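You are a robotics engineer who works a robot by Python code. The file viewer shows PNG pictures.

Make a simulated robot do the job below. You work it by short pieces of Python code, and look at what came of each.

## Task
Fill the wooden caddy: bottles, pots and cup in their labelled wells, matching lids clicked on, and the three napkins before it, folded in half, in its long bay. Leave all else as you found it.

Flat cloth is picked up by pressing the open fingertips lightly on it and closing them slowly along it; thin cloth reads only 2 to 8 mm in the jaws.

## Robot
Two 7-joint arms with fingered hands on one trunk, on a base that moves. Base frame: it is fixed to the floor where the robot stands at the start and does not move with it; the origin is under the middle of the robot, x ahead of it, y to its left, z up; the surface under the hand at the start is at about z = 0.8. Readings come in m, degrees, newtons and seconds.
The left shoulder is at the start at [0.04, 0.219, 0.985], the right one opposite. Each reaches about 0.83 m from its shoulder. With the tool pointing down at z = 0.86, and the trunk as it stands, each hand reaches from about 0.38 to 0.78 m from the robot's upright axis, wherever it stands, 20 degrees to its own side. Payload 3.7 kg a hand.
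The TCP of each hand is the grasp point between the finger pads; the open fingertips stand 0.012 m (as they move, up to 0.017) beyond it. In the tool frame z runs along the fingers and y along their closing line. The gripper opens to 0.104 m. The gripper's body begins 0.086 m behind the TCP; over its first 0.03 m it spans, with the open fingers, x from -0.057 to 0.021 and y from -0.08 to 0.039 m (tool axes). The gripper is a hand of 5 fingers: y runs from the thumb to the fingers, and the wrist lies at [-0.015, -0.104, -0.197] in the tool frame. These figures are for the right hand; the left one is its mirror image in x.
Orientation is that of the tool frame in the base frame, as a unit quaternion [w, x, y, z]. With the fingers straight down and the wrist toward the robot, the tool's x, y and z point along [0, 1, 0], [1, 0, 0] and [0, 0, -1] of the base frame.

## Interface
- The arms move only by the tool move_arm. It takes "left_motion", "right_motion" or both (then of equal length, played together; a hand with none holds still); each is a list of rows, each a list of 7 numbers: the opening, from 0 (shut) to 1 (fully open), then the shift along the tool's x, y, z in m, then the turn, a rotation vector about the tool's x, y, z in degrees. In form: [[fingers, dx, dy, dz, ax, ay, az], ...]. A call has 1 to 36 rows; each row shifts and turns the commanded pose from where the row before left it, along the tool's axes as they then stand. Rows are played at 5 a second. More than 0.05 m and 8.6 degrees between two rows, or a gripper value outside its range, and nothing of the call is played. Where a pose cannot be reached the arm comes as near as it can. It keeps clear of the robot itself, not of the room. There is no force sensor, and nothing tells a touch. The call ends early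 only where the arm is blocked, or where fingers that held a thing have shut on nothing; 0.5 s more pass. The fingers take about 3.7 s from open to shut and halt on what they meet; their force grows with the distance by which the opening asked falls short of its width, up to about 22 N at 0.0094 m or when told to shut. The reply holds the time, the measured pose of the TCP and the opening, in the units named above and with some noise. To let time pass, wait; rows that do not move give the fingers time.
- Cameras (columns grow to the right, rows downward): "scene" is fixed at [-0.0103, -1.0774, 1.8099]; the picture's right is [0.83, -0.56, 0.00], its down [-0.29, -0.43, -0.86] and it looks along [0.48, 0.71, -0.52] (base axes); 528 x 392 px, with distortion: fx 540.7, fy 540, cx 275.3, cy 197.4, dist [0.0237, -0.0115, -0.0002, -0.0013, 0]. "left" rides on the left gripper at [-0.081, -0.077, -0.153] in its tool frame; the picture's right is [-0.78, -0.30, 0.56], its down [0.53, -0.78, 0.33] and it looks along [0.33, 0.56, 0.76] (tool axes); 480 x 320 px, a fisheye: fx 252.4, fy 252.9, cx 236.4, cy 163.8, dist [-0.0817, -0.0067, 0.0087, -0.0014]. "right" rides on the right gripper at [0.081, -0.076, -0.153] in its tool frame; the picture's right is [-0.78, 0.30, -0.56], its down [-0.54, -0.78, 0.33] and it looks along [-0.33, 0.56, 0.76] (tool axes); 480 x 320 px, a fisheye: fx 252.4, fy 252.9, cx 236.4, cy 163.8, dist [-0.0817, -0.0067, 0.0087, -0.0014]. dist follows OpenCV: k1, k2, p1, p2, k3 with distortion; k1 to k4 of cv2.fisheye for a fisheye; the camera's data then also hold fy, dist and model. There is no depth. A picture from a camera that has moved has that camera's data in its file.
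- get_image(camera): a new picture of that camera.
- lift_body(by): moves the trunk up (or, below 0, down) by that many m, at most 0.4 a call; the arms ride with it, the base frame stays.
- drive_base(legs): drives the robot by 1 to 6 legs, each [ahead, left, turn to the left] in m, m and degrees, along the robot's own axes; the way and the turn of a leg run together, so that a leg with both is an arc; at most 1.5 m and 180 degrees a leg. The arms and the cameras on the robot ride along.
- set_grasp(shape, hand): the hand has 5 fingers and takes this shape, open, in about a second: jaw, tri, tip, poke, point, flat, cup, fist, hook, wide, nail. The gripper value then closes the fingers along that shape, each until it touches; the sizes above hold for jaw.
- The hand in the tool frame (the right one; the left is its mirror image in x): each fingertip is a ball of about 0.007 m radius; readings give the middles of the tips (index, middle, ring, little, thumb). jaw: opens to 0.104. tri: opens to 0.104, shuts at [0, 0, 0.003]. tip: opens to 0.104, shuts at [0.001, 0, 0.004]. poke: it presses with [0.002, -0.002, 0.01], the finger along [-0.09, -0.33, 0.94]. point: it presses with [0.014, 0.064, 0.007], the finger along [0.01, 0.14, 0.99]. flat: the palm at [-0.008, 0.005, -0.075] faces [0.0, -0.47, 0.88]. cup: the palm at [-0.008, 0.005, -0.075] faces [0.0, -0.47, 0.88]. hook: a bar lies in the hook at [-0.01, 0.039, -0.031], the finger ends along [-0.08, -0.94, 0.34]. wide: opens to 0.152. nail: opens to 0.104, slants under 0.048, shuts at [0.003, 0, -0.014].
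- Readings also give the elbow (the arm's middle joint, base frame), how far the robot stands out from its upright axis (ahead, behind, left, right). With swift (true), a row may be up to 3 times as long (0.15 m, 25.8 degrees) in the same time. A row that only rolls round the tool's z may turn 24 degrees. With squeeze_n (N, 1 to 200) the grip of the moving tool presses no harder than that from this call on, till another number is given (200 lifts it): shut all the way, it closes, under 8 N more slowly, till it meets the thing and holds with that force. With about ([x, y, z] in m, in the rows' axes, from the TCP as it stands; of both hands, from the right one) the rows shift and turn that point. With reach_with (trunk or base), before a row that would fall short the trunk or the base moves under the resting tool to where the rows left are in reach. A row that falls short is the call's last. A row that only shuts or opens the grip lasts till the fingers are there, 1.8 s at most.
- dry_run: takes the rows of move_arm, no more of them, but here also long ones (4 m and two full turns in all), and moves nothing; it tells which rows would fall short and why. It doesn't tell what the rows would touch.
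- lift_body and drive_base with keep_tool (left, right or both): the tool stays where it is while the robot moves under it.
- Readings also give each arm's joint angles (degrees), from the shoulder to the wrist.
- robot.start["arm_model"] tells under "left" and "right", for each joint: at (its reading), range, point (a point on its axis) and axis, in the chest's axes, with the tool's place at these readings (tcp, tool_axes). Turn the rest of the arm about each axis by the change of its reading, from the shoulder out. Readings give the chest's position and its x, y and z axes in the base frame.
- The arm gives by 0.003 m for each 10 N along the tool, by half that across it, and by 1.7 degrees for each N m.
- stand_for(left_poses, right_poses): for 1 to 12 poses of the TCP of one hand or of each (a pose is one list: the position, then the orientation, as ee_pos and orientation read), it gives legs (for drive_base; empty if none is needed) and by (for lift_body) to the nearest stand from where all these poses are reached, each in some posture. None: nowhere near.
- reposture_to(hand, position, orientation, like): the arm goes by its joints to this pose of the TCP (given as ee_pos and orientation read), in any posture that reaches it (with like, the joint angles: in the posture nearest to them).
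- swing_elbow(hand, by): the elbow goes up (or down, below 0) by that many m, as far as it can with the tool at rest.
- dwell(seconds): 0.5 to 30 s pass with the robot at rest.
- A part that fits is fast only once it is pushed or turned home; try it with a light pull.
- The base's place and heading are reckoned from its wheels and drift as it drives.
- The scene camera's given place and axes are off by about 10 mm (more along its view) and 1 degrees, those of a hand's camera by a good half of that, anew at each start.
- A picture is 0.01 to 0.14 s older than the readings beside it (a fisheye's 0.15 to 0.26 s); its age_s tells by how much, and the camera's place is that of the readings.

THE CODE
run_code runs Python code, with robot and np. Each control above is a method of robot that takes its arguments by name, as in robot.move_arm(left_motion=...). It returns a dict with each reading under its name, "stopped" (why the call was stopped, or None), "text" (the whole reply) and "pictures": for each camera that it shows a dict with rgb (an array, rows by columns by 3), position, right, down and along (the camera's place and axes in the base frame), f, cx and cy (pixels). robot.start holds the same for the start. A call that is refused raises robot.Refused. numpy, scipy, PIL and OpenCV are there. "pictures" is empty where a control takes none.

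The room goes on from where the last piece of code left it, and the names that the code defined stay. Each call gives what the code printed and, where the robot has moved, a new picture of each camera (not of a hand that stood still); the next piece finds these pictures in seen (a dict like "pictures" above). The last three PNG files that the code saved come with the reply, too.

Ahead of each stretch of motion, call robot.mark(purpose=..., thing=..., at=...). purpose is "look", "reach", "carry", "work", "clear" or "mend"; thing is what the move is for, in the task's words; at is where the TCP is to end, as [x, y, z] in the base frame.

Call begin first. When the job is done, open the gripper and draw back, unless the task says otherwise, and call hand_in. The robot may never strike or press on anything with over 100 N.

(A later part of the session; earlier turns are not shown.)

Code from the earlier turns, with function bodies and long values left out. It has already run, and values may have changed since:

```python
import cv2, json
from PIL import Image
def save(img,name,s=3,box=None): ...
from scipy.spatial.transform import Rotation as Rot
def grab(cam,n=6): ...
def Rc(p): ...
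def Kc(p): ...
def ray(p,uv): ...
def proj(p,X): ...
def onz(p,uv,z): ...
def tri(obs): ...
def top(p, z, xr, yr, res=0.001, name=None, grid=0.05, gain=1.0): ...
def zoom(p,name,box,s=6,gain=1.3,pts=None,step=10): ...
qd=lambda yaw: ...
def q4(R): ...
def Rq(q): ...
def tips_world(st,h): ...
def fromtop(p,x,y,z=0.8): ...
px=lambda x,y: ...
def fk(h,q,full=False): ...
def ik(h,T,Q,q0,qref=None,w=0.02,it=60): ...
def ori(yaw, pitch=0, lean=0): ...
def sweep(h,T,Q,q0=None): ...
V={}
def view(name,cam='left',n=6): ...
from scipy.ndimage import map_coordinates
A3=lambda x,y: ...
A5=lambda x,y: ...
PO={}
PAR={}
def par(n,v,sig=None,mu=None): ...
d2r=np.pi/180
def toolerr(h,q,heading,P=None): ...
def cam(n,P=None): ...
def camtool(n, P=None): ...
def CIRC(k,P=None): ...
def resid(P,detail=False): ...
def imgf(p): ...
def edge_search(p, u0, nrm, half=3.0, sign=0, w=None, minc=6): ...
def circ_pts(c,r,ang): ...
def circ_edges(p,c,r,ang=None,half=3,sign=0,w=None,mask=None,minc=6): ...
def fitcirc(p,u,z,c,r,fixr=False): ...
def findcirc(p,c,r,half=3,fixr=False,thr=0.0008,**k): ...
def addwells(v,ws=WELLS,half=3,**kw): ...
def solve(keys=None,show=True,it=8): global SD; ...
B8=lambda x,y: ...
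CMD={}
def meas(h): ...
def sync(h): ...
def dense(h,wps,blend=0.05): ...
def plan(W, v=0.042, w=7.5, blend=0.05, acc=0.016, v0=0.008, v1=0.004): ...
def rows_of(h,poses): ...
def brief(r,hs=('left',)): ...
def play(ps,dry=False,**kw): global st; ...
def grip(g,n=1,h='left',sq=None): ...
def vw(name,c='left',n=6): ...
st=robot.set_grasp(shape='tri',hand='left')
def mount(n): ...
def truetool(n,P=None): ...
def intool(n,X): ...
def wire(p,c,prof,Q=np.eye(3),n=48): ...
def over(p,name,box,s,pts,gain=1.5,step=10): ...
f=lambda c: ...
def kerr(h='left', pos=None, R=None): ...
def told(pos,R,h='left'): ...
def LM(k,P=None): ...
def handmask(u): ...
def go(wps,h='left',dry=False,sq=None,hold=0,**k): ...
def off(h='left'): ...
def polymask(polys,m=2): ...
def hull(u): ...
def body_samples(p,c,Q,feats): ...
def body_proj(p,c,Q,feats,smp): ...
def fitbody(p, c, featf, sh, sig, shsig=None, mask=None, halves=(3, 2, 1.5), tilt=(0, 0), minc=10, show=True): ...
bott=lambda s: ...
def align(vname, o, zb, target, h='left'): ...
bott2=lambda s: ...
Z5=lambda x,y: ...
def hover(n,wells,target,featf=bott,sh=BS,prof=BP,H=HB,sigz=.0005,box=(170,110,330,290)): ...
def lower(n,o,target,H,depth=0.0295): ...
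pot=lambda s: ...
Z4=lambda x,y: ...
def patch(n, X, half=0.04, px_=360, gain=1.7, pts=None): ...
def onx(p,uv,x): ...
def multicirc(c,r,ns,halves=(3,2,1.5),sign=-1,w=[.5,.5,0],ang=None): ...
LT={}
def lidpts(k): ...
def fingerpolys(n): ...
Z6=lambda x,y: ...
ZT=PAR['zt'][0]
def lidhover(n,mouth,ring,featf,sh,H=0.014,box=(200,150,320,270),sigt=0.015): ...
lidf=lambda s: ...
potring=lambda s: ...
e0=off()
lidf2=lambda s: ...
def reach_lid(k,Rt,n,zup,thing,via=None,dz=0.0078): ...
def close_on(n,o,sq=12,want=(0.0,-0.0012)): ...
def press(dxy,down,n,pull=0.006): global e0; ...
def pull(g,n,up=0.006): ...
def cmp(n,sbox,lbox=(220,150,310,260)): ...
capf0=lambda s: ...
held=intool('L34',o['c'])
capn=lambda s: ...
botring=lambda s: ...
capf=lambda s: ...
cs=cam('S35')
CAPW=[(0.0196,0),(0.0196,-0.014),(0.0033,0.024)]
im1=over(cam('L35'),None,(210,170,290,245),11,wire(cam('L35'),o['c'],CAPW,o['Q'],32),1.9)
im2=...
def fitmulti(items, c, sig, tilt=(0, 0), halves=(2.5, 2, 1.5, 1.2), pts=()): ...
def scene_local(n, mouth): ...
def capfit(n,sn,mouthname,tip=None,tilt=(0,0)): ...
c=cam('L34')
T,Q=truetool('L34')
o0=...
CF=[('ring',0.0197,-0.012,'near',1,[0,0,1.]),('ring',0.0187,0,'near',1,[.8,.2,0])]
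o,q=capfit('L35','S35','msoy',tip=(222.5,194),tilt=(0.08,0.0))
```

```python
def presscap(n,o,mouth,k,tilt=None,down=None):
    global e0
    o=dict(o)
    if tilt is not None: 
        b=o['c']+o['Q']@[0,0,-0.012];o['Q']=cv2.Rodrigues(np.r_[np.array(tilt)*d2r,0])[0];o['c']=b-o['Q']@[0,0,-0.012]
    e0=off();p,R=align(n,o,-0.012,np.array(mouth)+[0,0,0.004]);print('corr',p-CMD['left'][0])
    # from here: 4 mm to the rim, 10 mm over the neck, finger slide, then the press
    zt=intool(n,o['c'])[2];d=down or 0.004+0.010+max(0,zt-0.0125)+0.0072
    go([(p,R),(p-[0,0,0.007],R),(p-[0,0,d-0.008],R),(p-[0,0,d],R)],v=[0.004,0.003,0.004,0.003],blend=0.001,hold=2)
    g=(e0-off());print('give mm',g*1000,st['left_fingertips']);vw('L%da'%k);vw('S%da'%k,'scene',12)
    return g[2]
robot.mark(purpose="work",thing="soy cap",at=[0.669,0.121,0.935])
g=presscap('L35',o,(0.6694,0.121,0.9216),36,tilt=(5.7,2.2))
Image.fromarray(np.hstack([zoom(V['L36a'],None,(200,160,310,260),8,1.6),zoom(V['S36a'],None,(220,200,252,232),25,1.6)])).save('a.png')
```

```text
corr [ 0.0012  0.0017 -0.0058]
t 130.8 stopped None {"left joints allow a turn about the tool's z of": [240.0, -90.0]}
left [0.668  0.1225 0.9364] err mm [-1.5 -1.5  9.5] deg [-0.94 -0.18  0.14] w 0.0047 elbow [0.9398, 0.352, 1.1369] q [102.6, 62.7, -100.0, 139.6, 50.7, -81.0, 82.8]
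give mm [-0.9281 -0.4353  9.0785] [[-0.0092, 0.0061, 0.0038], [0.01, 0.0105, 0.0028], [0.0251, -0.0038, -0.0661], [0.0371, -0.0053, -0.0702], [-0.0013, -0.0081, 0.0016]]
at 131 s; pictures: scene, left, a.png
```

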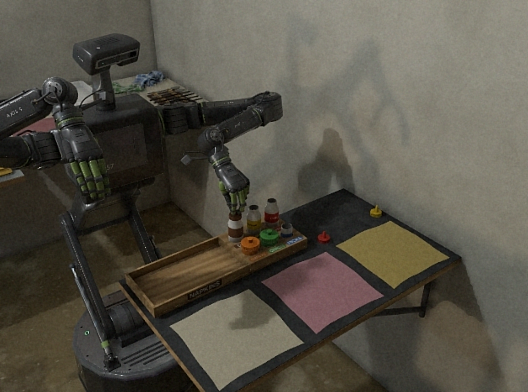

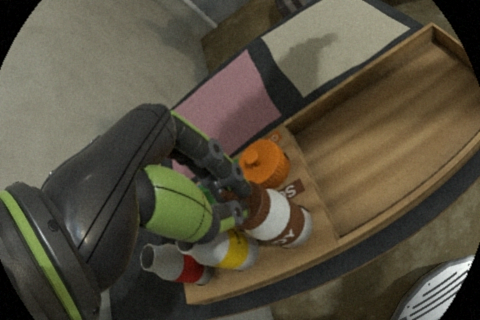

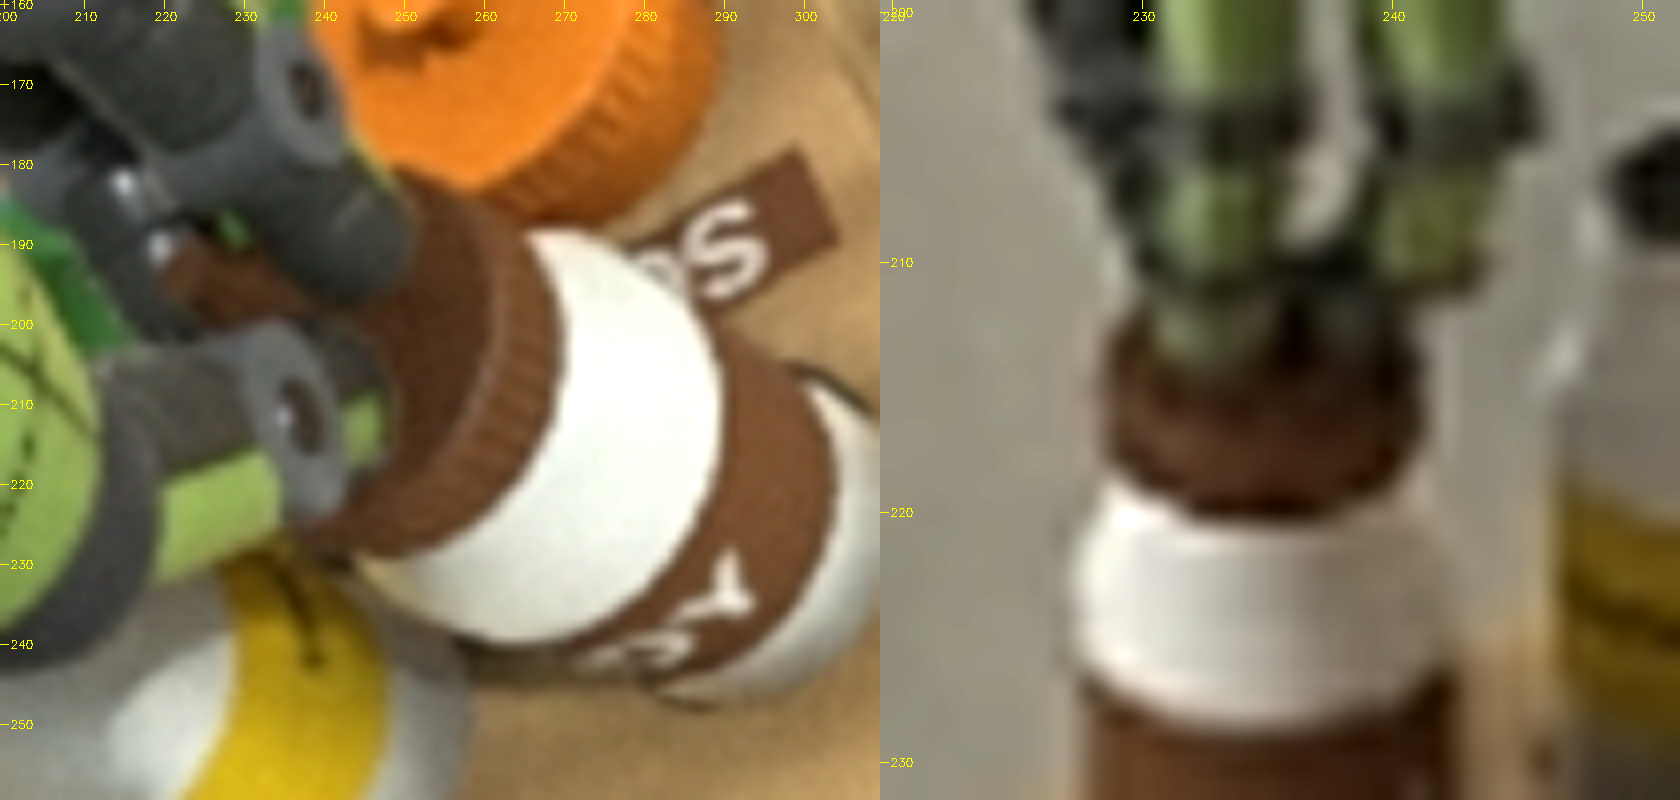

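```python
pull(g,36);cmp(36,(218,202,254,244))
def capheight(sn,mouth):
    cs=cam(sn);u=proj(cs,np.array(mouth)-[0,0,0.02])[0];im=imgf(V[sn]);col=im[:,int(round(u[0]))-1:int(round(u[0]))+2,2].mean(1)
    v0=int(u[1])-8;s=np.arange(v0,v0+22,0.05);pr=map_coordinates(col,[s],order=3);gq=np.gradient(pr)
    return s[gq[:200].argmax()],s[100+gq[100:].argmin()]
for n in ('S35','S36a','S36b'): print(n,capheight(n,PAR['msoy'][:3]))
```

```text
t 131.9 stopped None {"left joints allow a turn about the tool's z of": [240.0, -90.0]}
left [0.6692 0.1233 0.9418] err mm [-0.3 -0.7 -0.1] deg [-0.02 -0.14  0.15] w 0.003 elbow [0.94, 0.3532, 1.1399] q [103.4, 62.8, -99.0, 139.4, 53.2, -81.6, 81.8]
give mm [ 0.2719  0.3647 -0.6   ] [[-0.0092, 0.0061, 0.0038], [0.0105, 0.0105, 0.0045], [0.0251, -0.0038, -0.0661], [0.0371, -0.0053, -0.0702], [-0.0003, -0.0072, 0.0023]]
S35 (np.float64(216.55000000000126), np.float64(228.30000000000393))
S36a (np.float64(220.50000000000216), np.float64(228.550000000004))
S36b (np.float64(219.4000000000019), np.float64(227.45000000000374))
at 132 s; pictures: scene, left, a.png, b.png
```

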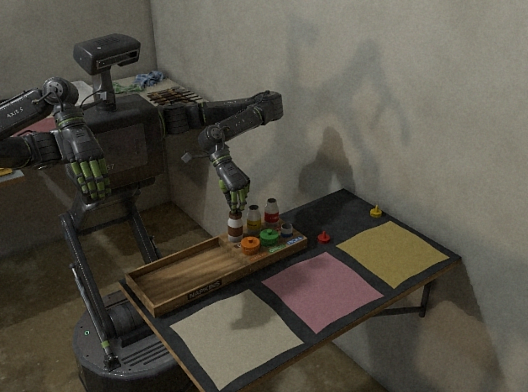

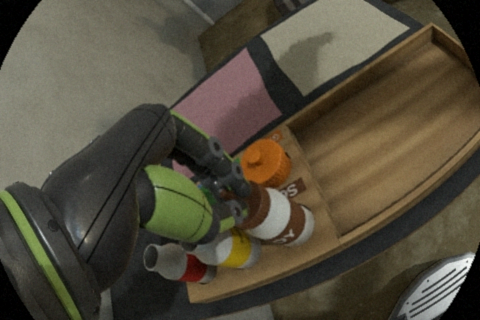

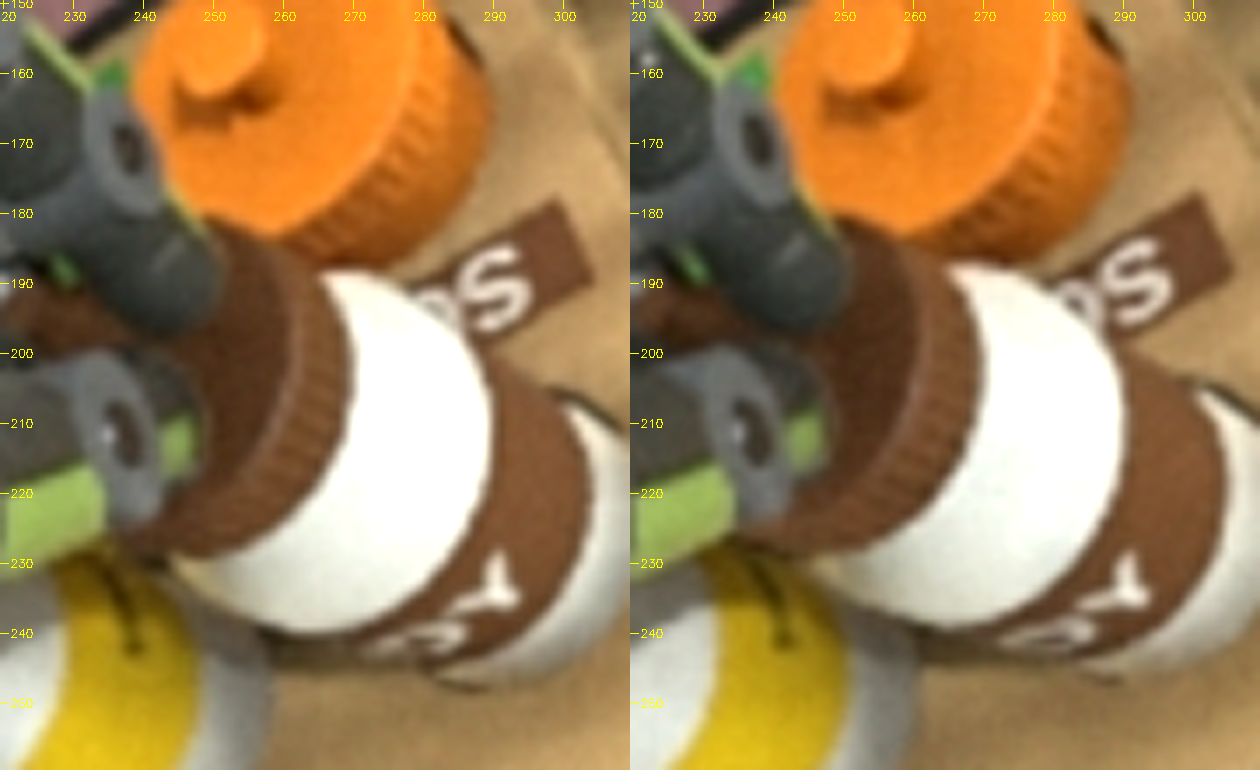

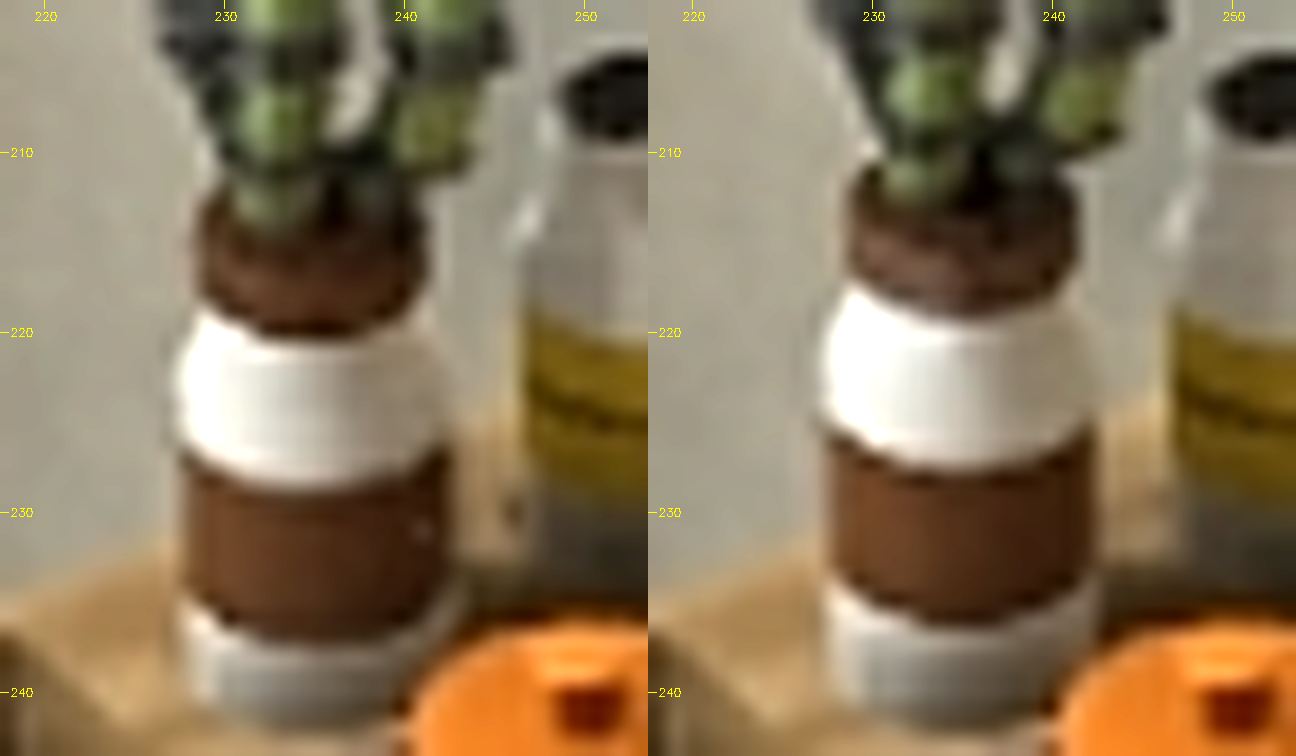

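```python
for n,uv in [('L2',[(286.5,302),(293,318),(184,38),(210,108)]),('L33',[(305,264),(314,299)]),('L23',[(285,271),(287,299)])]:
    X=onz(cam(n),uv,0.0);print(n,np.round(X[:,0]-(1.1958+(0.227-X[:,1])*0.068),4),X[:,1])
p0,R=CMD['left']
go([(p0-[0,0,0.006],R)],v=0.004)
robot.mark(purpose="clear",thing="soy cap",at=[0.669,0.121,0.99])
grip(0.22)
y=LT['yellow'][0];robot.mark(purpose="reach",thing="vinegar cap",at=[float(y[0]),float(y[1]),0.828])
Rt=ori(-86,0,21);YT=np.r_[y[:2],ZT+0.0142+0.0132]-Rt@[0,0.0,0.0037];p,R=told(YT-0.022*Rt[:,2],Rt);print(p,off())
p0=CMD['left'][0]
wp=[((p0[0],p0[1],0.985),None,0.3),((0.85,0.09,0.985),None,None),(p-0.07*Rt[:,2],R,0.3),(p,R,None)]
go(wp,dry=True)
go(wp,blend=[0.025,0.08,0.04],v=[0.03,0.042,0.042,0.02],hold=2)
c=vw('L37');cs=vw('S37','scene',12)
zoom(V['L37'],'a.png',(130,90,370,320),5,1.8);zoom(V['S37'],'b.png',(320,140,410,230),10,1.6);
```

```text
L2 [0.0036 0.0027 0.0098 0.0129] [ 0.2521  0.3583 -2.751  -1.2845]
L33 [0.0021 0.0078] [0.1711 0.3284]
L23 [0.0011 0.0005] [0.2293 0.3546]
t 132.7 stopped None {"left joints allow a turn about the tool's z of": [240.0, -90.0]}
left [0.6692 0.1227 0.9386] err mm [-0.3 -1.3  2.7] deg [-0.26 -0.15  0.15] w 0.0022 elbow [0.94, 0.3532, 1.138] q [102.8, 62.8, -99.3, 139.4, 52.1, -81.3, 82.0]
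t 134.0 stopped None {"left joints allow a turn about the tool's z of": [240.0, -90.0]}
left [0.669  0.1225 0.9381] err mm [-0.5 -1.5  2.2] deg [-0.03 -0.03  0.14] w 0.0272 elbow [0.94, 0.3532, 1.138] q [102.8, 62.8, -99.3, 139.2, 52.4, -81.2, 82.0]
[1.165  0.0268 0.8465] [ 0.0005  0.0015 -0.0022]
16 rows: every row is in reach
left fingertips at the last pose, as now bent (base frame): [[1.159, 0.007, 0.84], [1.176, 0.008, 0.847], [1.166, 0.032, 0.91], [1.175, 0.035, 0.92], [1.164, 0.05, 0.844]]
t 139.1 stopped None {"left joints allow a turn about the tool's z of": [20.0, 0.0]}
left [1.1646 0.0264 0.8475] err mm [-0.4 -0.4  1. ] deg [0.02 0.15 0.26] w 0.0315 elbow [0.953, 0.3758, 1.0929] q [85.5, 67.9, -100.1, 45.1, 94.8, -37.3, -27.3]
at 139 s; pictures: scene, left, a.png, b.png
```

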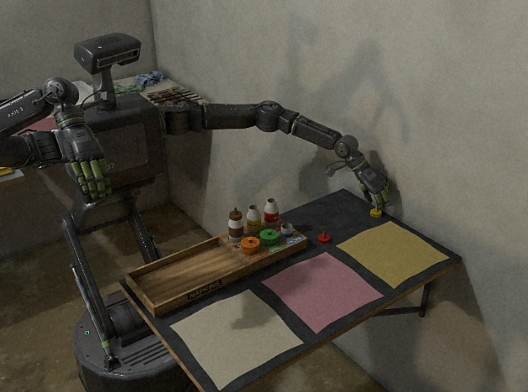

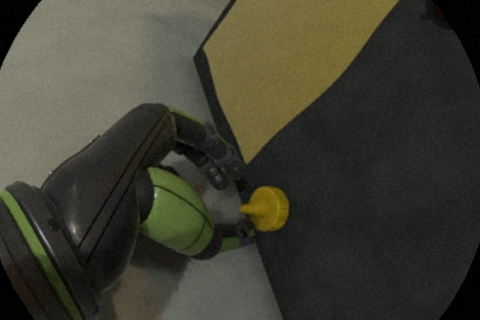

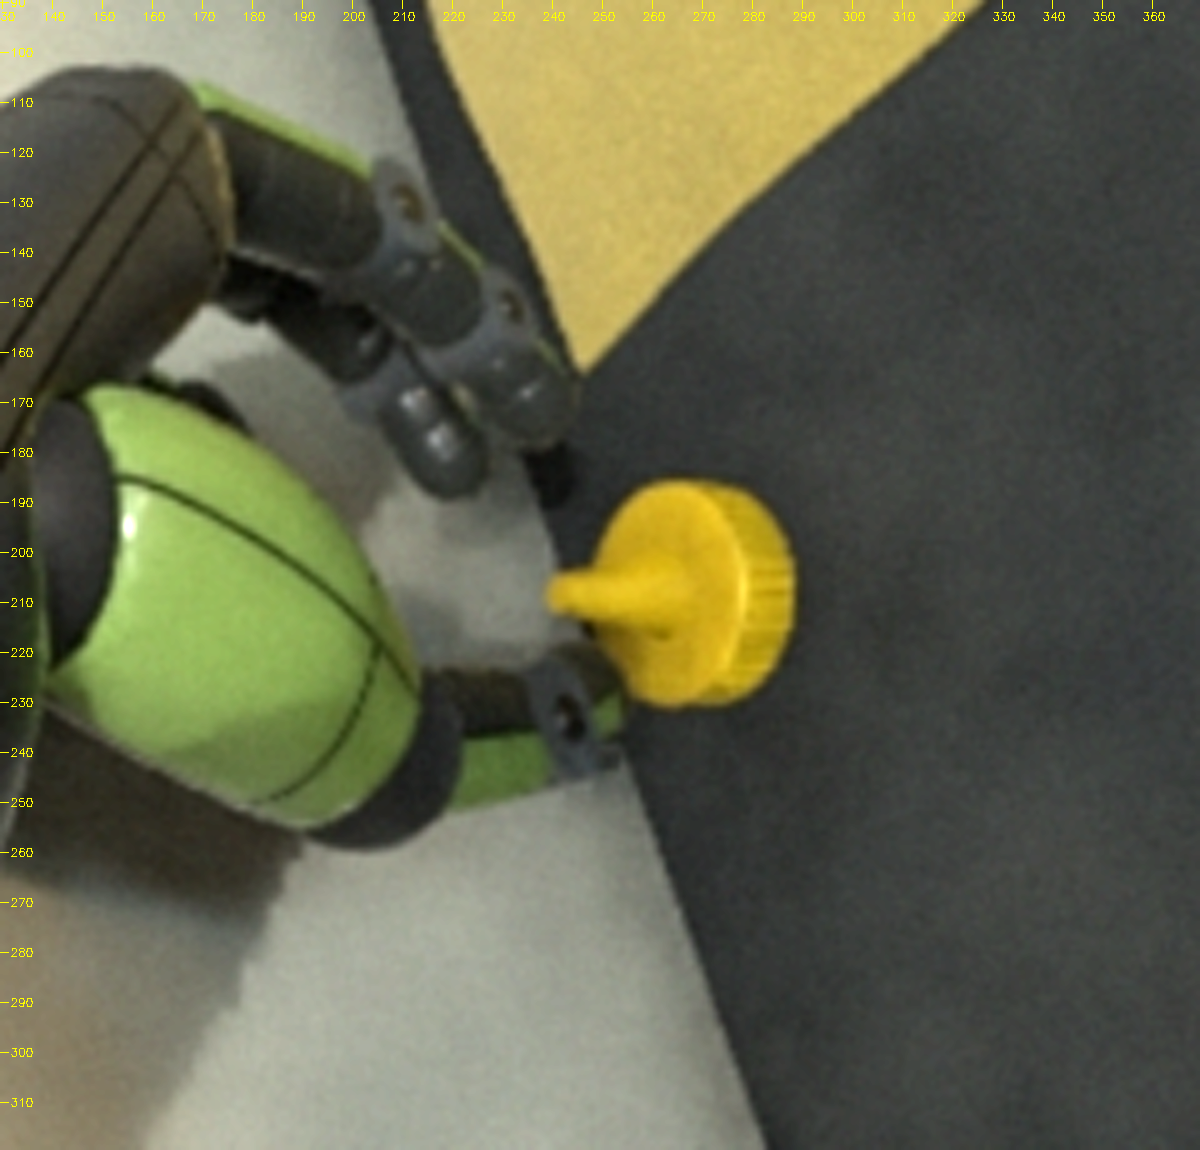

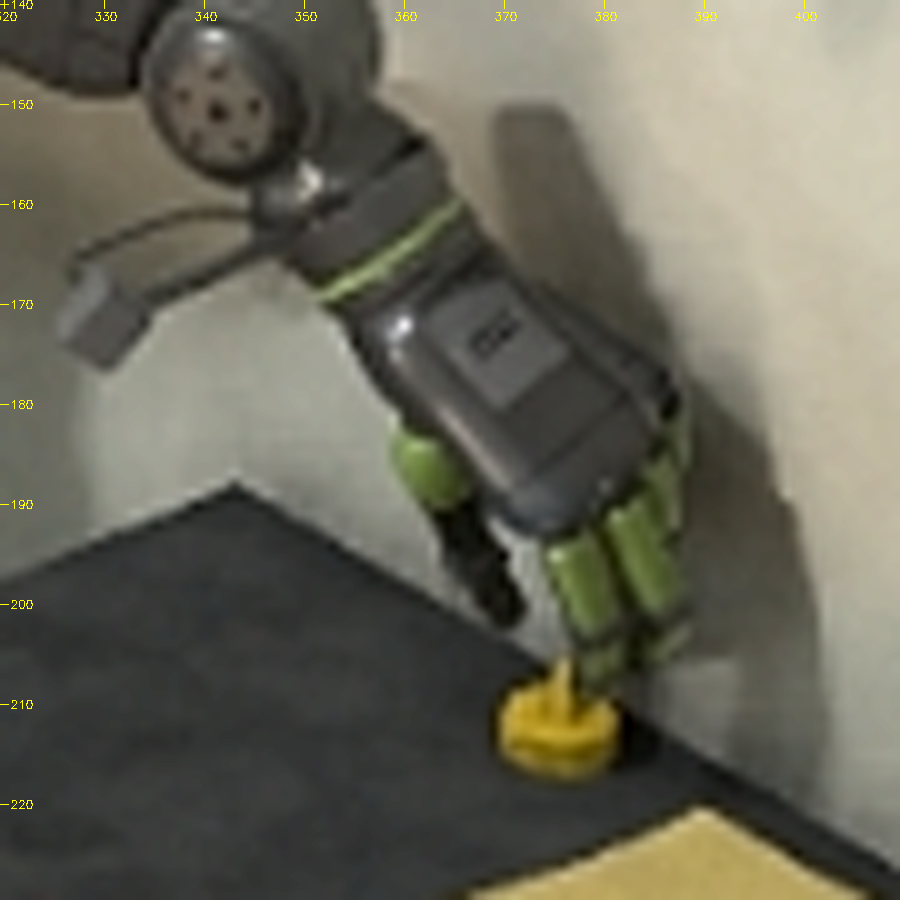

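```python
PO['L37','yNE']=np.array((130+(583+.5)/5-.5,90+(378+.5)/5-.5));solve(['vL37'])
c=cam('L37');mk=polymask(fingerpolys('L37'),0.5)
o=fitmulti([(c,[('ring',0.0197,-0.012,'near',-1,[.5,.5,0]),('ring',0.0196,0,'far',-1,[.5,.5,0]),('side',0.0196,-0.002,-0.011)],mk,1,3),(cam('S37'),[('side',0.0196,-0.002,-0.011)],None,0.5,1.3)],np.r_[y[:2],ZT+0.0142],[.003,.003,.0007,.002,.002])
T,Q=truetool('L37');tgt=o['c']+[0,0,0.0132]-Q@[0.0003,0.0,0.0037];d=tgt-T;print('move',d,'wall gap of the cap',1.1958+(0.227-o['c'][1])*0.068-o['c'][0])
p0,R=CMD['left']
go([(p0+d,R)],dry=True)
go([(p0+d,R)],v=0.008,hold=1)
c=vw('L38')
o=fitmulti([(c,[('ring',0.0197,-0.012,'near',-1,[.5,.5,0]),('ring',0.0196,0,'far',-1,[.5,.5,0]),('side',0.0196,-0.002,-0.011)],polymask(fingerpolys('L38'),0.5),1,3)],o['c'],[.003,.003,.0005,.002,.002]);print(intool('L38',o['c']+[0,0,0.0132]))
zoom(V['L38'],'a.png',(190,150,300,250),9,1.8);
```

```text
cost 156.59709650361754 2935
vL37 [-0.0002 -0.0008  0.0004 -0.0003 -0.     -0.0001] +- [0.0005 0.0005 0.0005 0.0015 0.0015 0.0015]
pos [1.1746 0.0274 0.8116] tilt [ 0. -0.] sd [0.27 0.14 0.31] [0.1 0.1] n [44, 14] med 0.09
move [ 0.0087  0.003  -0.0221] wall gap of the cap 0.03481779734618762
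2 rows: every row is in reach
left fingertips at the last pose, as now bent (base frame): [[1.168, 0.006, 0.818], [1.185, 0.007, 0.825], [1.176, 0.036, 0.886], [1.184, 0.038, 0.896], [1.173, 0.054, 0.823]]
t 140.4 stopped None {"left joints allow a turn about the tool's z of": [0.0, 0.0]}
left [1.173  0.0293 0.8259] err mm [-0.6 -0.5  1.5] deg [-0.1   0.15  0.24] w 0.0315 elbow [0.9489, 0.3681, 1.0819] q [80.9, 66.2, -97.9, 40.4, 99.5, -35.1, -32.5]
pos [1.1752 0.0282 0.8115] tilt [ 0. -0.] sd [0.28 0.17 0.29] [0.1 0.1] n [39] med 0.19
[ 0.0009 -0.0002  0.0041]
at 140 s; pictures: scene, left, a.png
```

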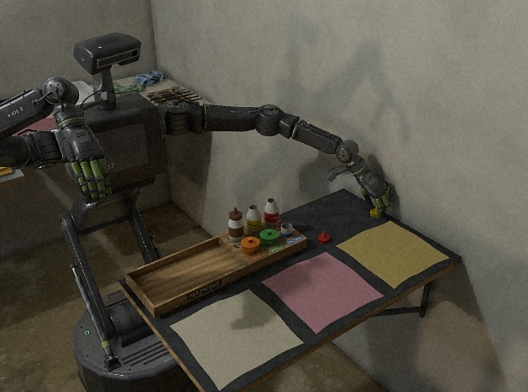

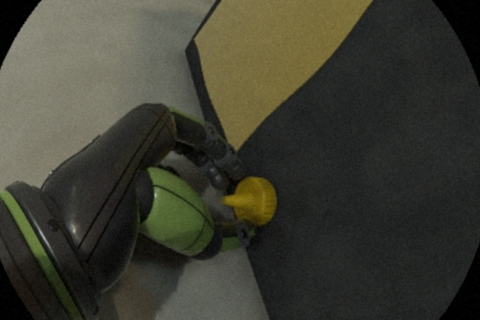

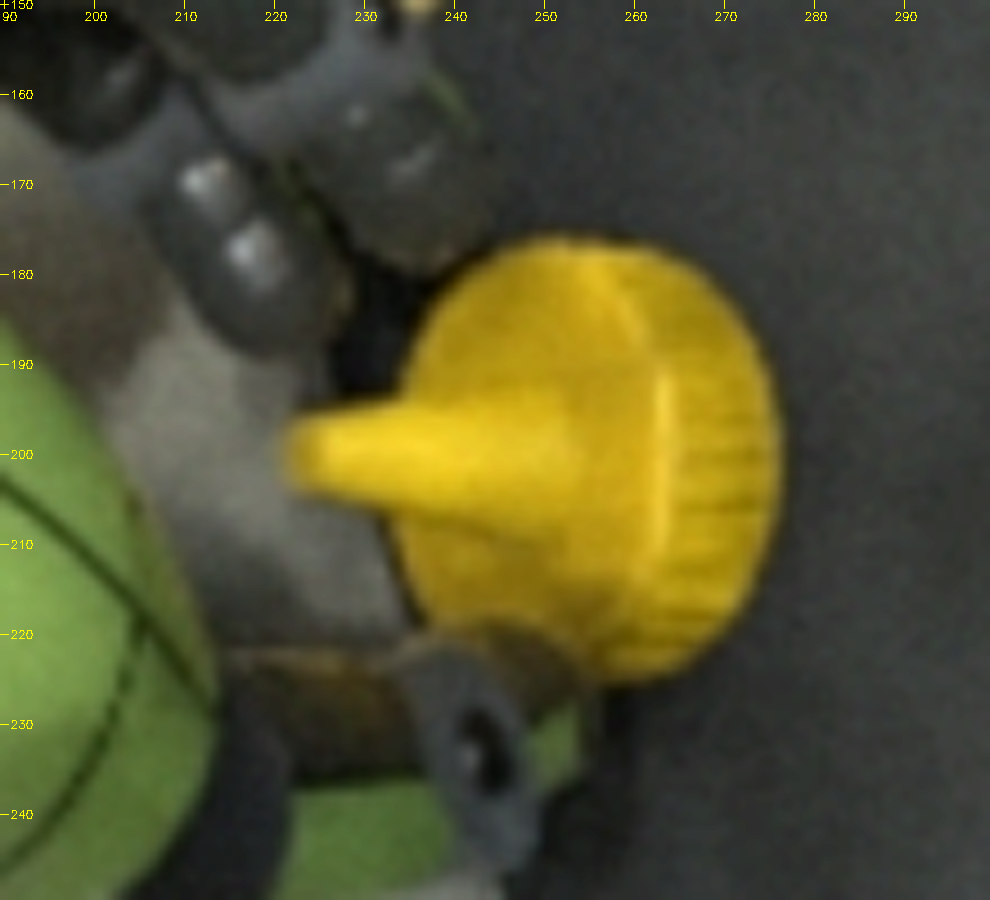

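```python
p,R=CMD['left'];q_=p+[0,0,0.001]
play({'left':[(q_,R,0.27),(q_,R,0)]},squeeze_n=12);print(st['left_fingertips'])
c=vw('L39')
o=fitmulti([(c,[('ring',0.0197,-0.012,'near',-1,[.5,.5,0]),('ring',0.0196,0,'far',-1,[.5,.5,0]),('side',0.0196,-0.002,-0.011),('ring',0.0193,0,'near')],polymask(fingerpolys('L39'),0.5),1,3)],o['c'],[.003,.003,.001,.1,.1]);held=intool('L39',o['c']);print(held)
over(c,'a.png',(190,150,300,250),9,wire(c,o['c'],[(0.0196,0),(0.0196,-0.012),(0.003,0.0235)],o['Q'],24),1.8);
```

```text
t 142.5 stopped None {"left joints allow a turn about the tool's z of": [0.0, 0.0]}
left [1.1728 0.0296 0.8259] err mm [-0.8 -0.2  0.5] deg [0.02 0.15 0.26] w 0.0037 elbow [0.9491, 0.3689, 1.082] q [80.9, 66.2, -97.9, 40.4, 99.5, -35.1, -32.5]
[[-0.0085, 0.0026, 0.0039], [0.0097, 0.007, 0.0034], [0.0247, -0.007, -0.0602], [0.0358, -0.007, -0.0659], [-0.0004, -0.01, 0.0023]]
pos [1.1751 0.0302 0.8131] tilt [1.7 2.3] sd [0.41 0.22 0.52] [0.6 0.7] n [45] med 0.23
[-0.0031 -0.0018  0.015 ]
at 143 s; pictures: scene, left, a.png
```

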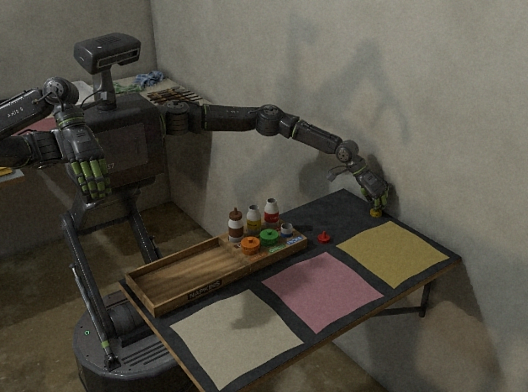

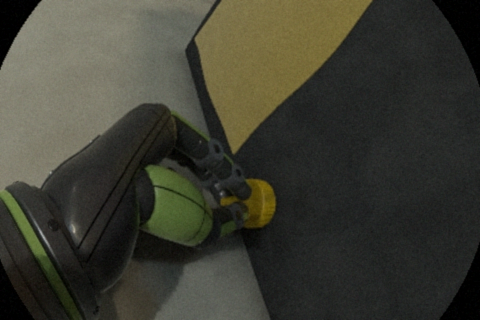

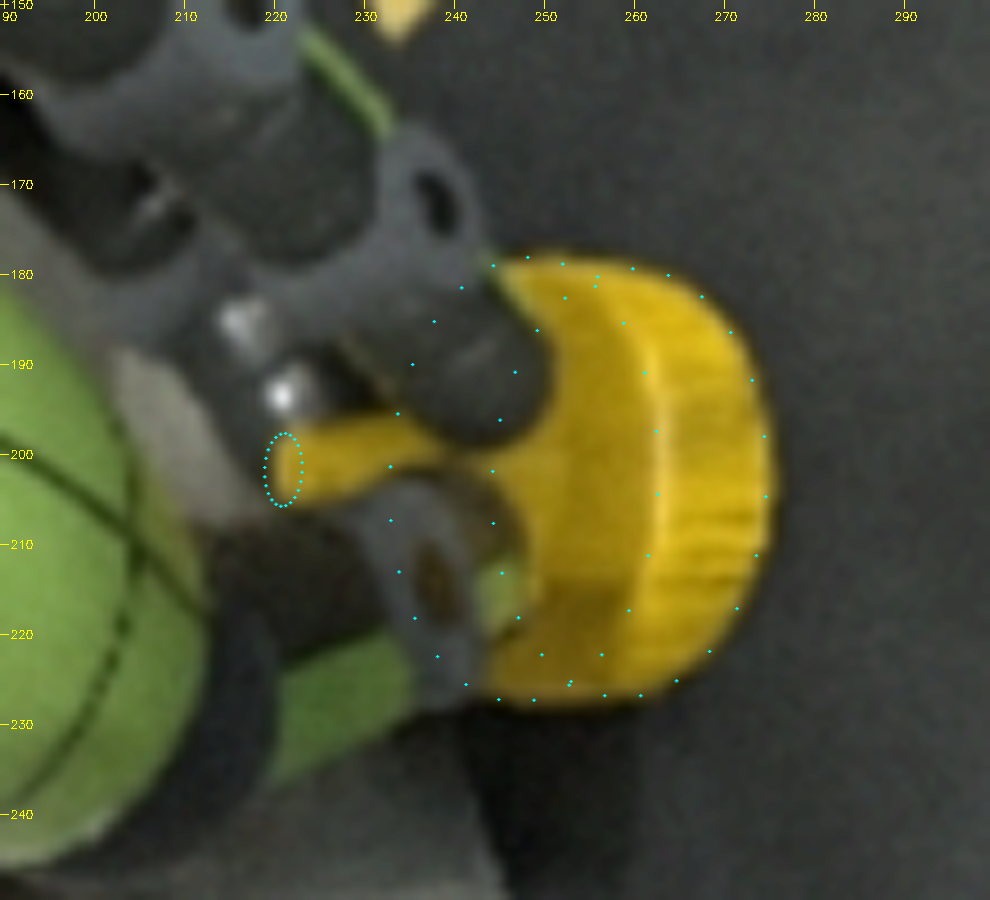

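```python
robot.mark(purpose="carry",thing="vinegar cap",at=[0.739,0.125,0.939])
p,R=CMD['left']
go([(p+[-0.004,0,0.015],R),(p+[-0.03,0.005,0.045],R)],v=0.02,blend=0.01,v1=0.01)
c=vw('L40');print(st['left_fingertips']);T,Q=truetool('L40')
YF=[('ring',0.0197,-0.012,'near',-1,[.5,.5,-0.5]),('ring',0.0196,0,'far',-1,[.5,.5,-0.5]),('side',0.0196,-0.002,-0.011),('ring',0.0193,0,'near')]
o=fitmulti([(c,YF,polymask(fingerpolys('L40'),0.5),1,4)],T+Q@held,[.003,.003,.001,.2,.2],halves=(4,3,2,1.5,1.2));print(intool('L40',o['c']))
over(c,'a.png',(190,150,300,250),9,wire(c,o['c'],[(0.0196,0),(0.0196,-0.012),(0.003,0.0235)],o['Q'],24),1.8);
```

```text
t 143.9 stopped None {"left joints allow a turn about the tool's z of": [30.0, -120.0]}
left [1.1431 0.0344 0.8716] err mm [-0.5 -0.4  1.2] deg [-0.11  0.03  0.35] w 0.0027 elbow [0.9632, 0.4019, 1.1041] q [90.0, 73.1, -100.0, 57.1, 84.2, -40.9, -16.6]
[[-0.0085, 0.0026, 0.0039], [0.0079, 0.0064, 0.0037], [0.0251, -0.0051, -0.0654], [0.0374, -0.0062, -0.0706], [-0.0004, -0.01, 0.0023]]
pos [1.1446 0.0359 0.8591] tilt [ 2.9 -0.4] sd [0.42 0.21 0.55] [0.6 0.7] n [46] med 0.18
[-0.0035 -0.0026  0.0143]
at 144 s; pictures: scene, left, a.png
```

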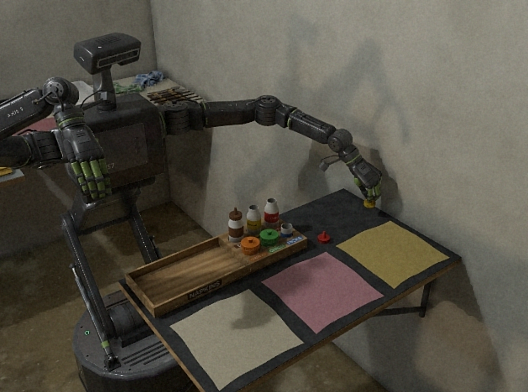

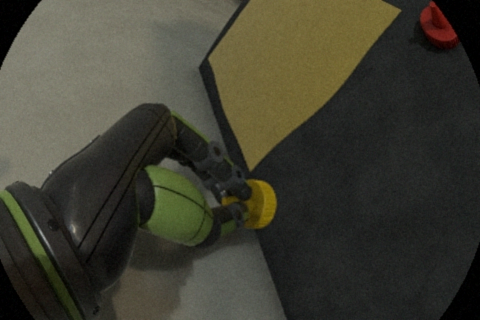

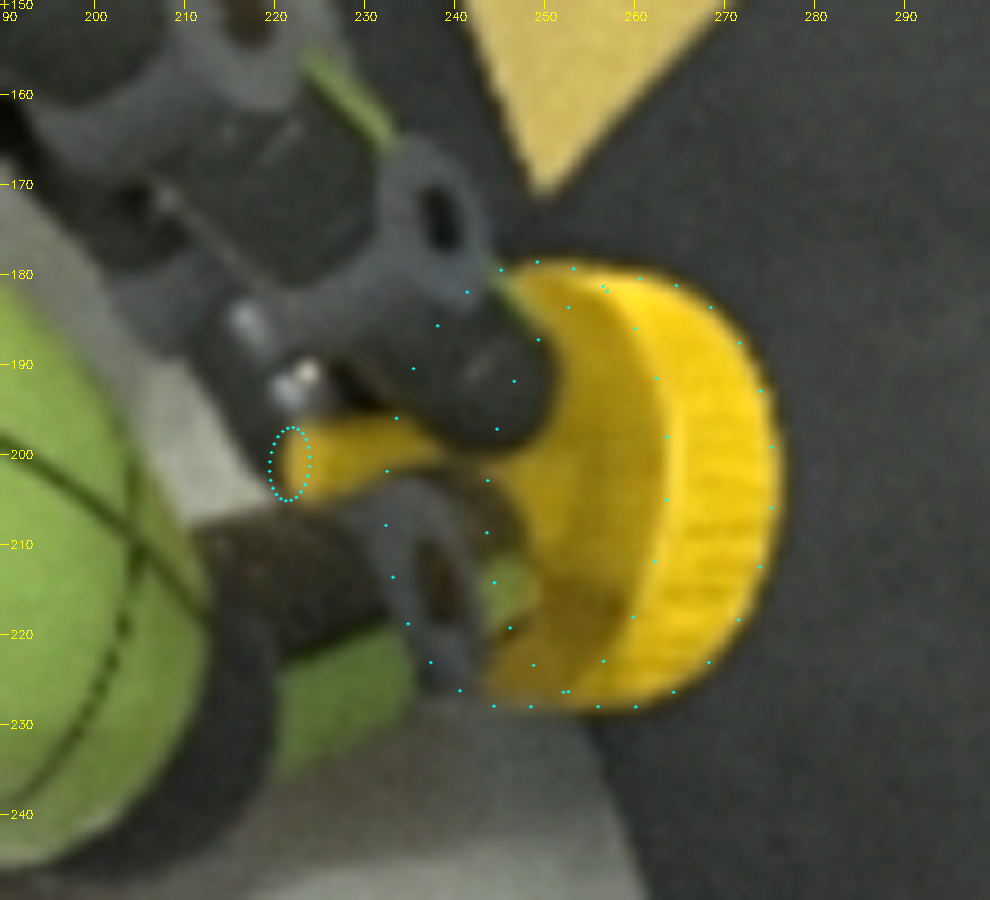

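```python
held=intool('L40',o['c']);Qh=Q.T@o['Q']
w=np.r_[PAR['mvin'][:2],0.9215];Rt=Rot.from_euler('z',-4,degrees=True).as_matrix()@o['Q'].T@Q;p,R=told(w+[0,0,0.008+0.013]-Rt@held,Rt);p0=CMD['left'][0];p=p+off()*0.5
wp=[((0.95,0.09,0.99),R),((p[0],p[1],0.99),R),(p,R)]
go(wp,dry=True)
go(wp,blend=[0.1,0.02],hold=2,v0=0.015)
c=vw('L41');print(st['left_fingertips']);cs=vw('S41','scene',12)
zoom(V['L41'],'b.png',(170,110,370,300),6,1.7)
CF=[('ring',0.0197,-0.012,'near',1,[0,0,1.]),('ring',0.0193,0,'near'),('side',0.0196,-0.002,-0.011),('ring',0.0196,0,'far')]
o,q=capfit('L41','S41','mvin')
```

```text
14 rows: every row is in reach
left fingertips at the last pose, as now bent (base frame): [[0.731, 0.12, 0.95], [0.746, 0.116, 0.956], [0.737, 0.132, 1.025], [0.746, 0.133, 1.035], [0.738, 0.133, 0.954]]
t 147.7 stopped None {"left joints allow a turn about the tool's z of": [230.0, -110.0]}
left [0.7367 0.1228 0.9561] err mm [-1.1 -0.9  0.4] deg [-0.13  0.15 -0.02] w 0.003 elbow [0.946, 0.366, 1.1448] q [106.5, 65.1, -99.7, 136.8, 54.1, -90.3, 62.4]
[[-0.0093, 0.0028, 0.0048], [0.009, 0.0081, 0.0039], [0.0247, -0.0037, -0.0653], [0.0374, -0.0062, -0.0706], [-0.0004, -0.01, 0.0023]]
pos [0.7395 0.1241 0.9418] tilt [-0.  -0.1] sd [0.42 0.28 0.59] [0.7 1. ] n [31] med 0.12
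scene shift [-0.0005  0.0021  0.0017]
pos [0.7418 0.1228 0.939 ] tilt [1.3 0. ] sd [0.17 0.12 0.26] [0.5 0.6] n [40, 13] med 0.22
cap bottom [0.7418 0.1231 0.927 ] mouth [0.7409 0.1257 0.9197] in tool [-0.0013 -0.001   0.0187]
at 148 s; pictures: scene, left, b.png, a.png
```

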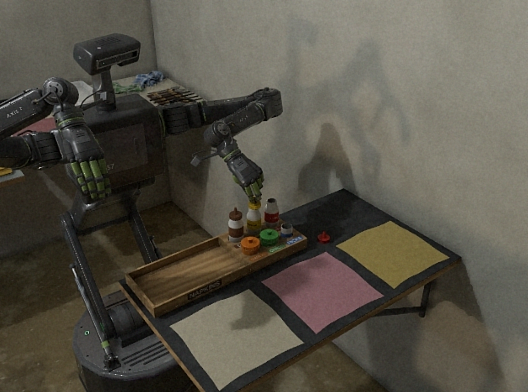

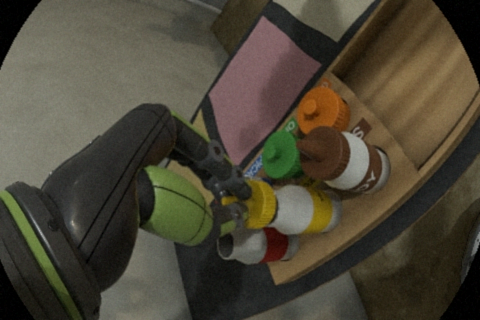

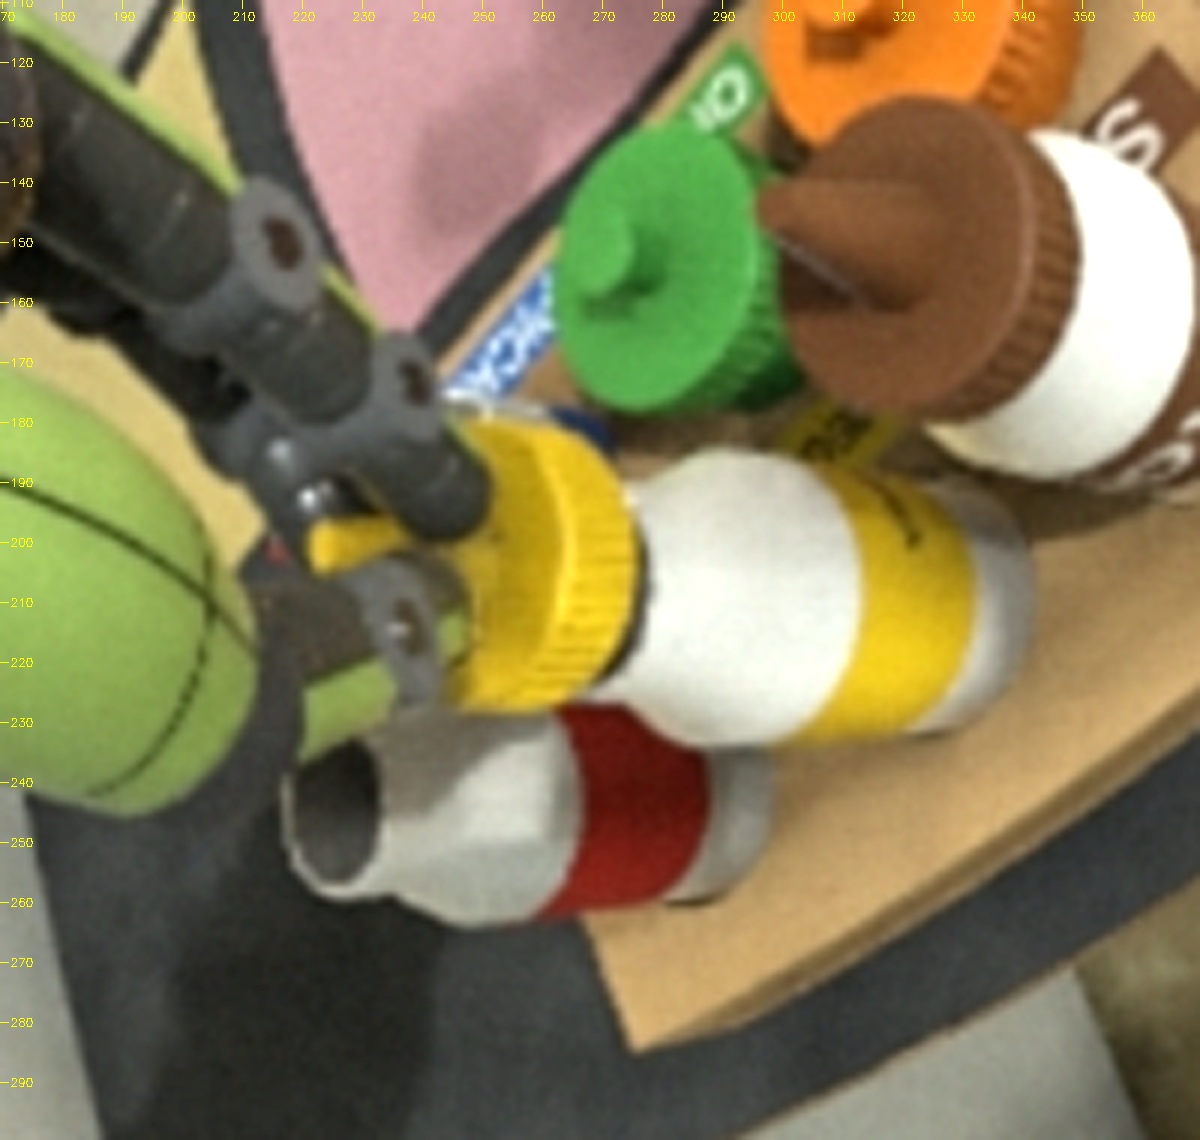

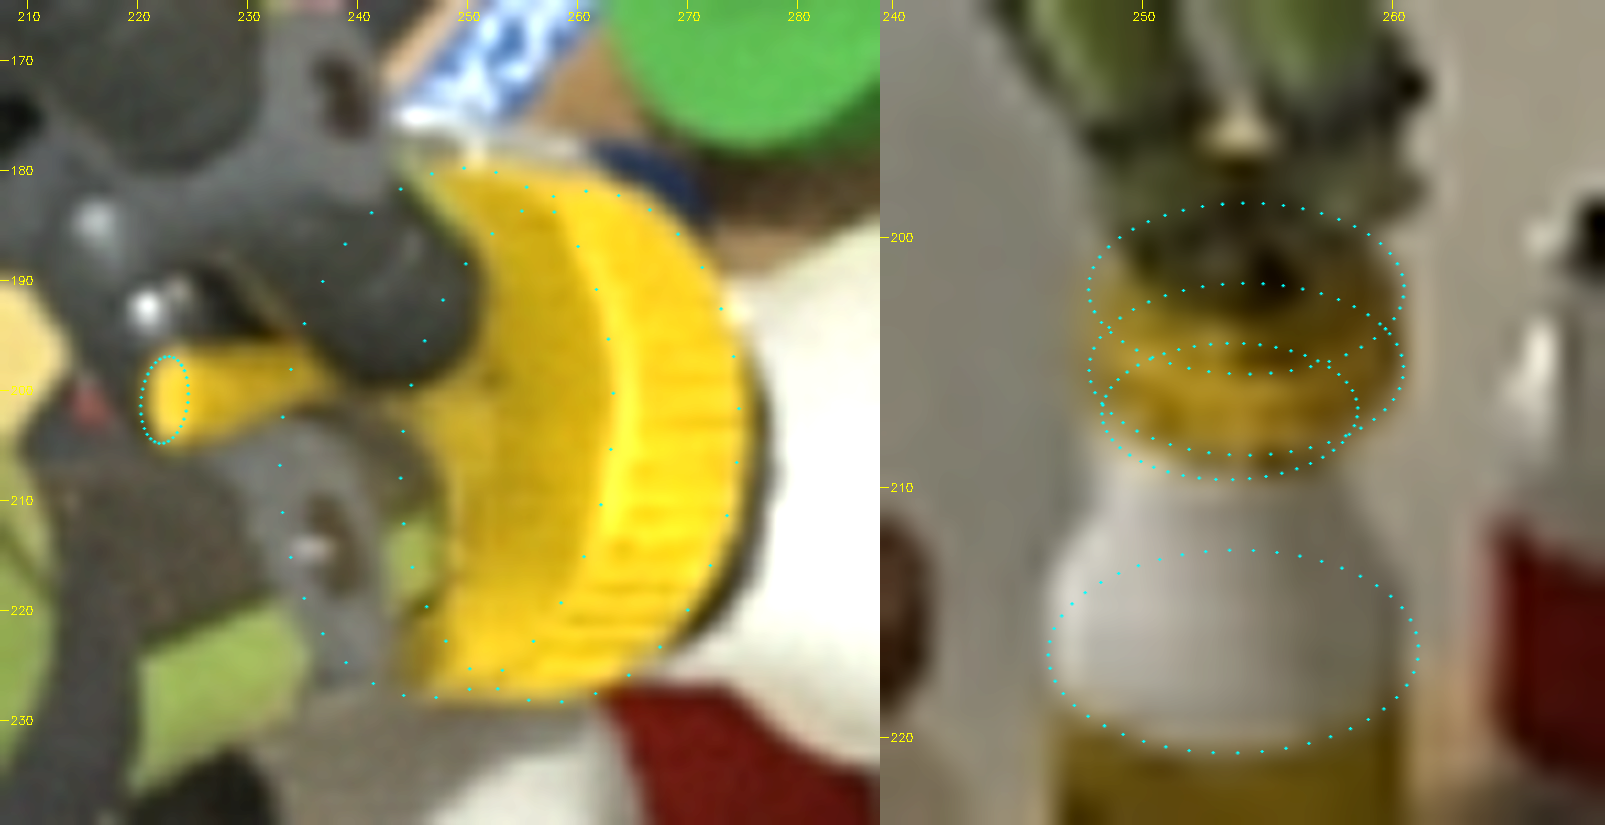

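```python
c=cam('L41');mk=polymask(fingerpolys('L41'),0.5);T,Q=truetool('L41')
o=fitmulti([(c,[('ring',0.0197,-0.012,'near',1,[1,1,-1.5]) [:4]+(-1,[.5,.5,-0.7]),('ring',0.0193,0,'near'),('side',0.0196,-0.002,-0.011)],mk,1,3)],T+Q@held,[.002,.002,.0007,.1,.1],pts=[(c,np.array([0,0,0.0235]),np.array([222.8,200.7]),0.7)])
mk2=polymask([hull(wire(c,o['c'],[(0.0196,0),(0.0196,-0.012)],o['Q']))],0.8)
q=fitmulti([(c,[('ring',0.0142,0,'near',1)]+botring(0),mk2,1,2.5)],np.r_[PAR['mvin'][:2],0.9215],[.002,.002,.0005,.003,.003])
b=o['c']+o['Q']@[0,0,-0.012];print('cap bottom',b,'mouth',q['c'],'diff',b-q['c'],intool('L41',o['c']))
cs=scene_local('S41',q['c']);o2=fitmulti([(cs,[('side',0.0196,-0.002,-0.011)],None,1,1.3)],o['c'],[.002,.002,.0001,.001,.001]);print('scene says',o2['c']-o['c'])
```

```text
pos [0.7393 0.1242 0.9417] tilt [0.3 0.3] sd [0.36 0.24 0.49] [0.5 0.6] n [44] med 0.18
pos [0.7401 0.1263 0.921 ] tilt [-0.1 -0.1] sd [0.29 0.2  0.4 ] [0.1 0.1] n [45] med 0.14
cap bottom [0.7393 0.1242 0.9297] mouth [0.7401 0.1263 0.921 ] diff [-0.0008 -0.0021  0.0087] [-0.0027 -0.0022  0.0153]
scene shift [-0.      0.0011  0.0008]
pos [0.7411 0.1234 0.9417] tilt [-0. -0.] sd [1.05 1.71 0.1 ] [0.1 0.1] n [13] med 0.09
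scene says [ 0.0018 -0.0008  0.    ]
at 148 s; pictures: none, as the robot has not moved
```

```python
robot.mark(purpose="work",thing="vinegar cap",at=[0.74,0.126,0.936])
g=presscap('L41',o,q['c']+[-0.0007,0.0003,0],42,tilt=(0.3,0.2),down=0.0225)
Image.fromarray(np.hstack([zoom(V['L42a'],None,(200,160,310,260),8,1.6),zoom(V['S42a'],None,(238,192,270,224),25,1.6)])).save('a.png')
print(capheight('S42a',q['c']))
```

```text
corr [-0.      0.0026 -0.0047]
t 150.0 stopped None {"left joints allow a turn about the tool's z of": [240.0, -100.0]}
left [0.7355 0.1218 0.943 ] err mm [-2.3 -4.5 14.4] deg [-1.47  0.1   0.04] w 0.004 elbow [0.9458, 0.3649, 1.1371] q [103.6, 65.2, -100.7, 137.7, 49.0, -89.6, 64.6]
give mm [-1.1941 -3.5566 14.0618] [[-0.0075, 0.0016, 0.0037], [0.0081, 0.0104, 0.0057], [0.0247, -0.0037, -0.0653], [0.0374, -0.0062, -0.0706], [0.0029, -0.0077, 0.0004]]
(np.float64(212.60000000000196), np.float64(220.50000000000375))
at 150 s; pictures: scene, left, a.png
```

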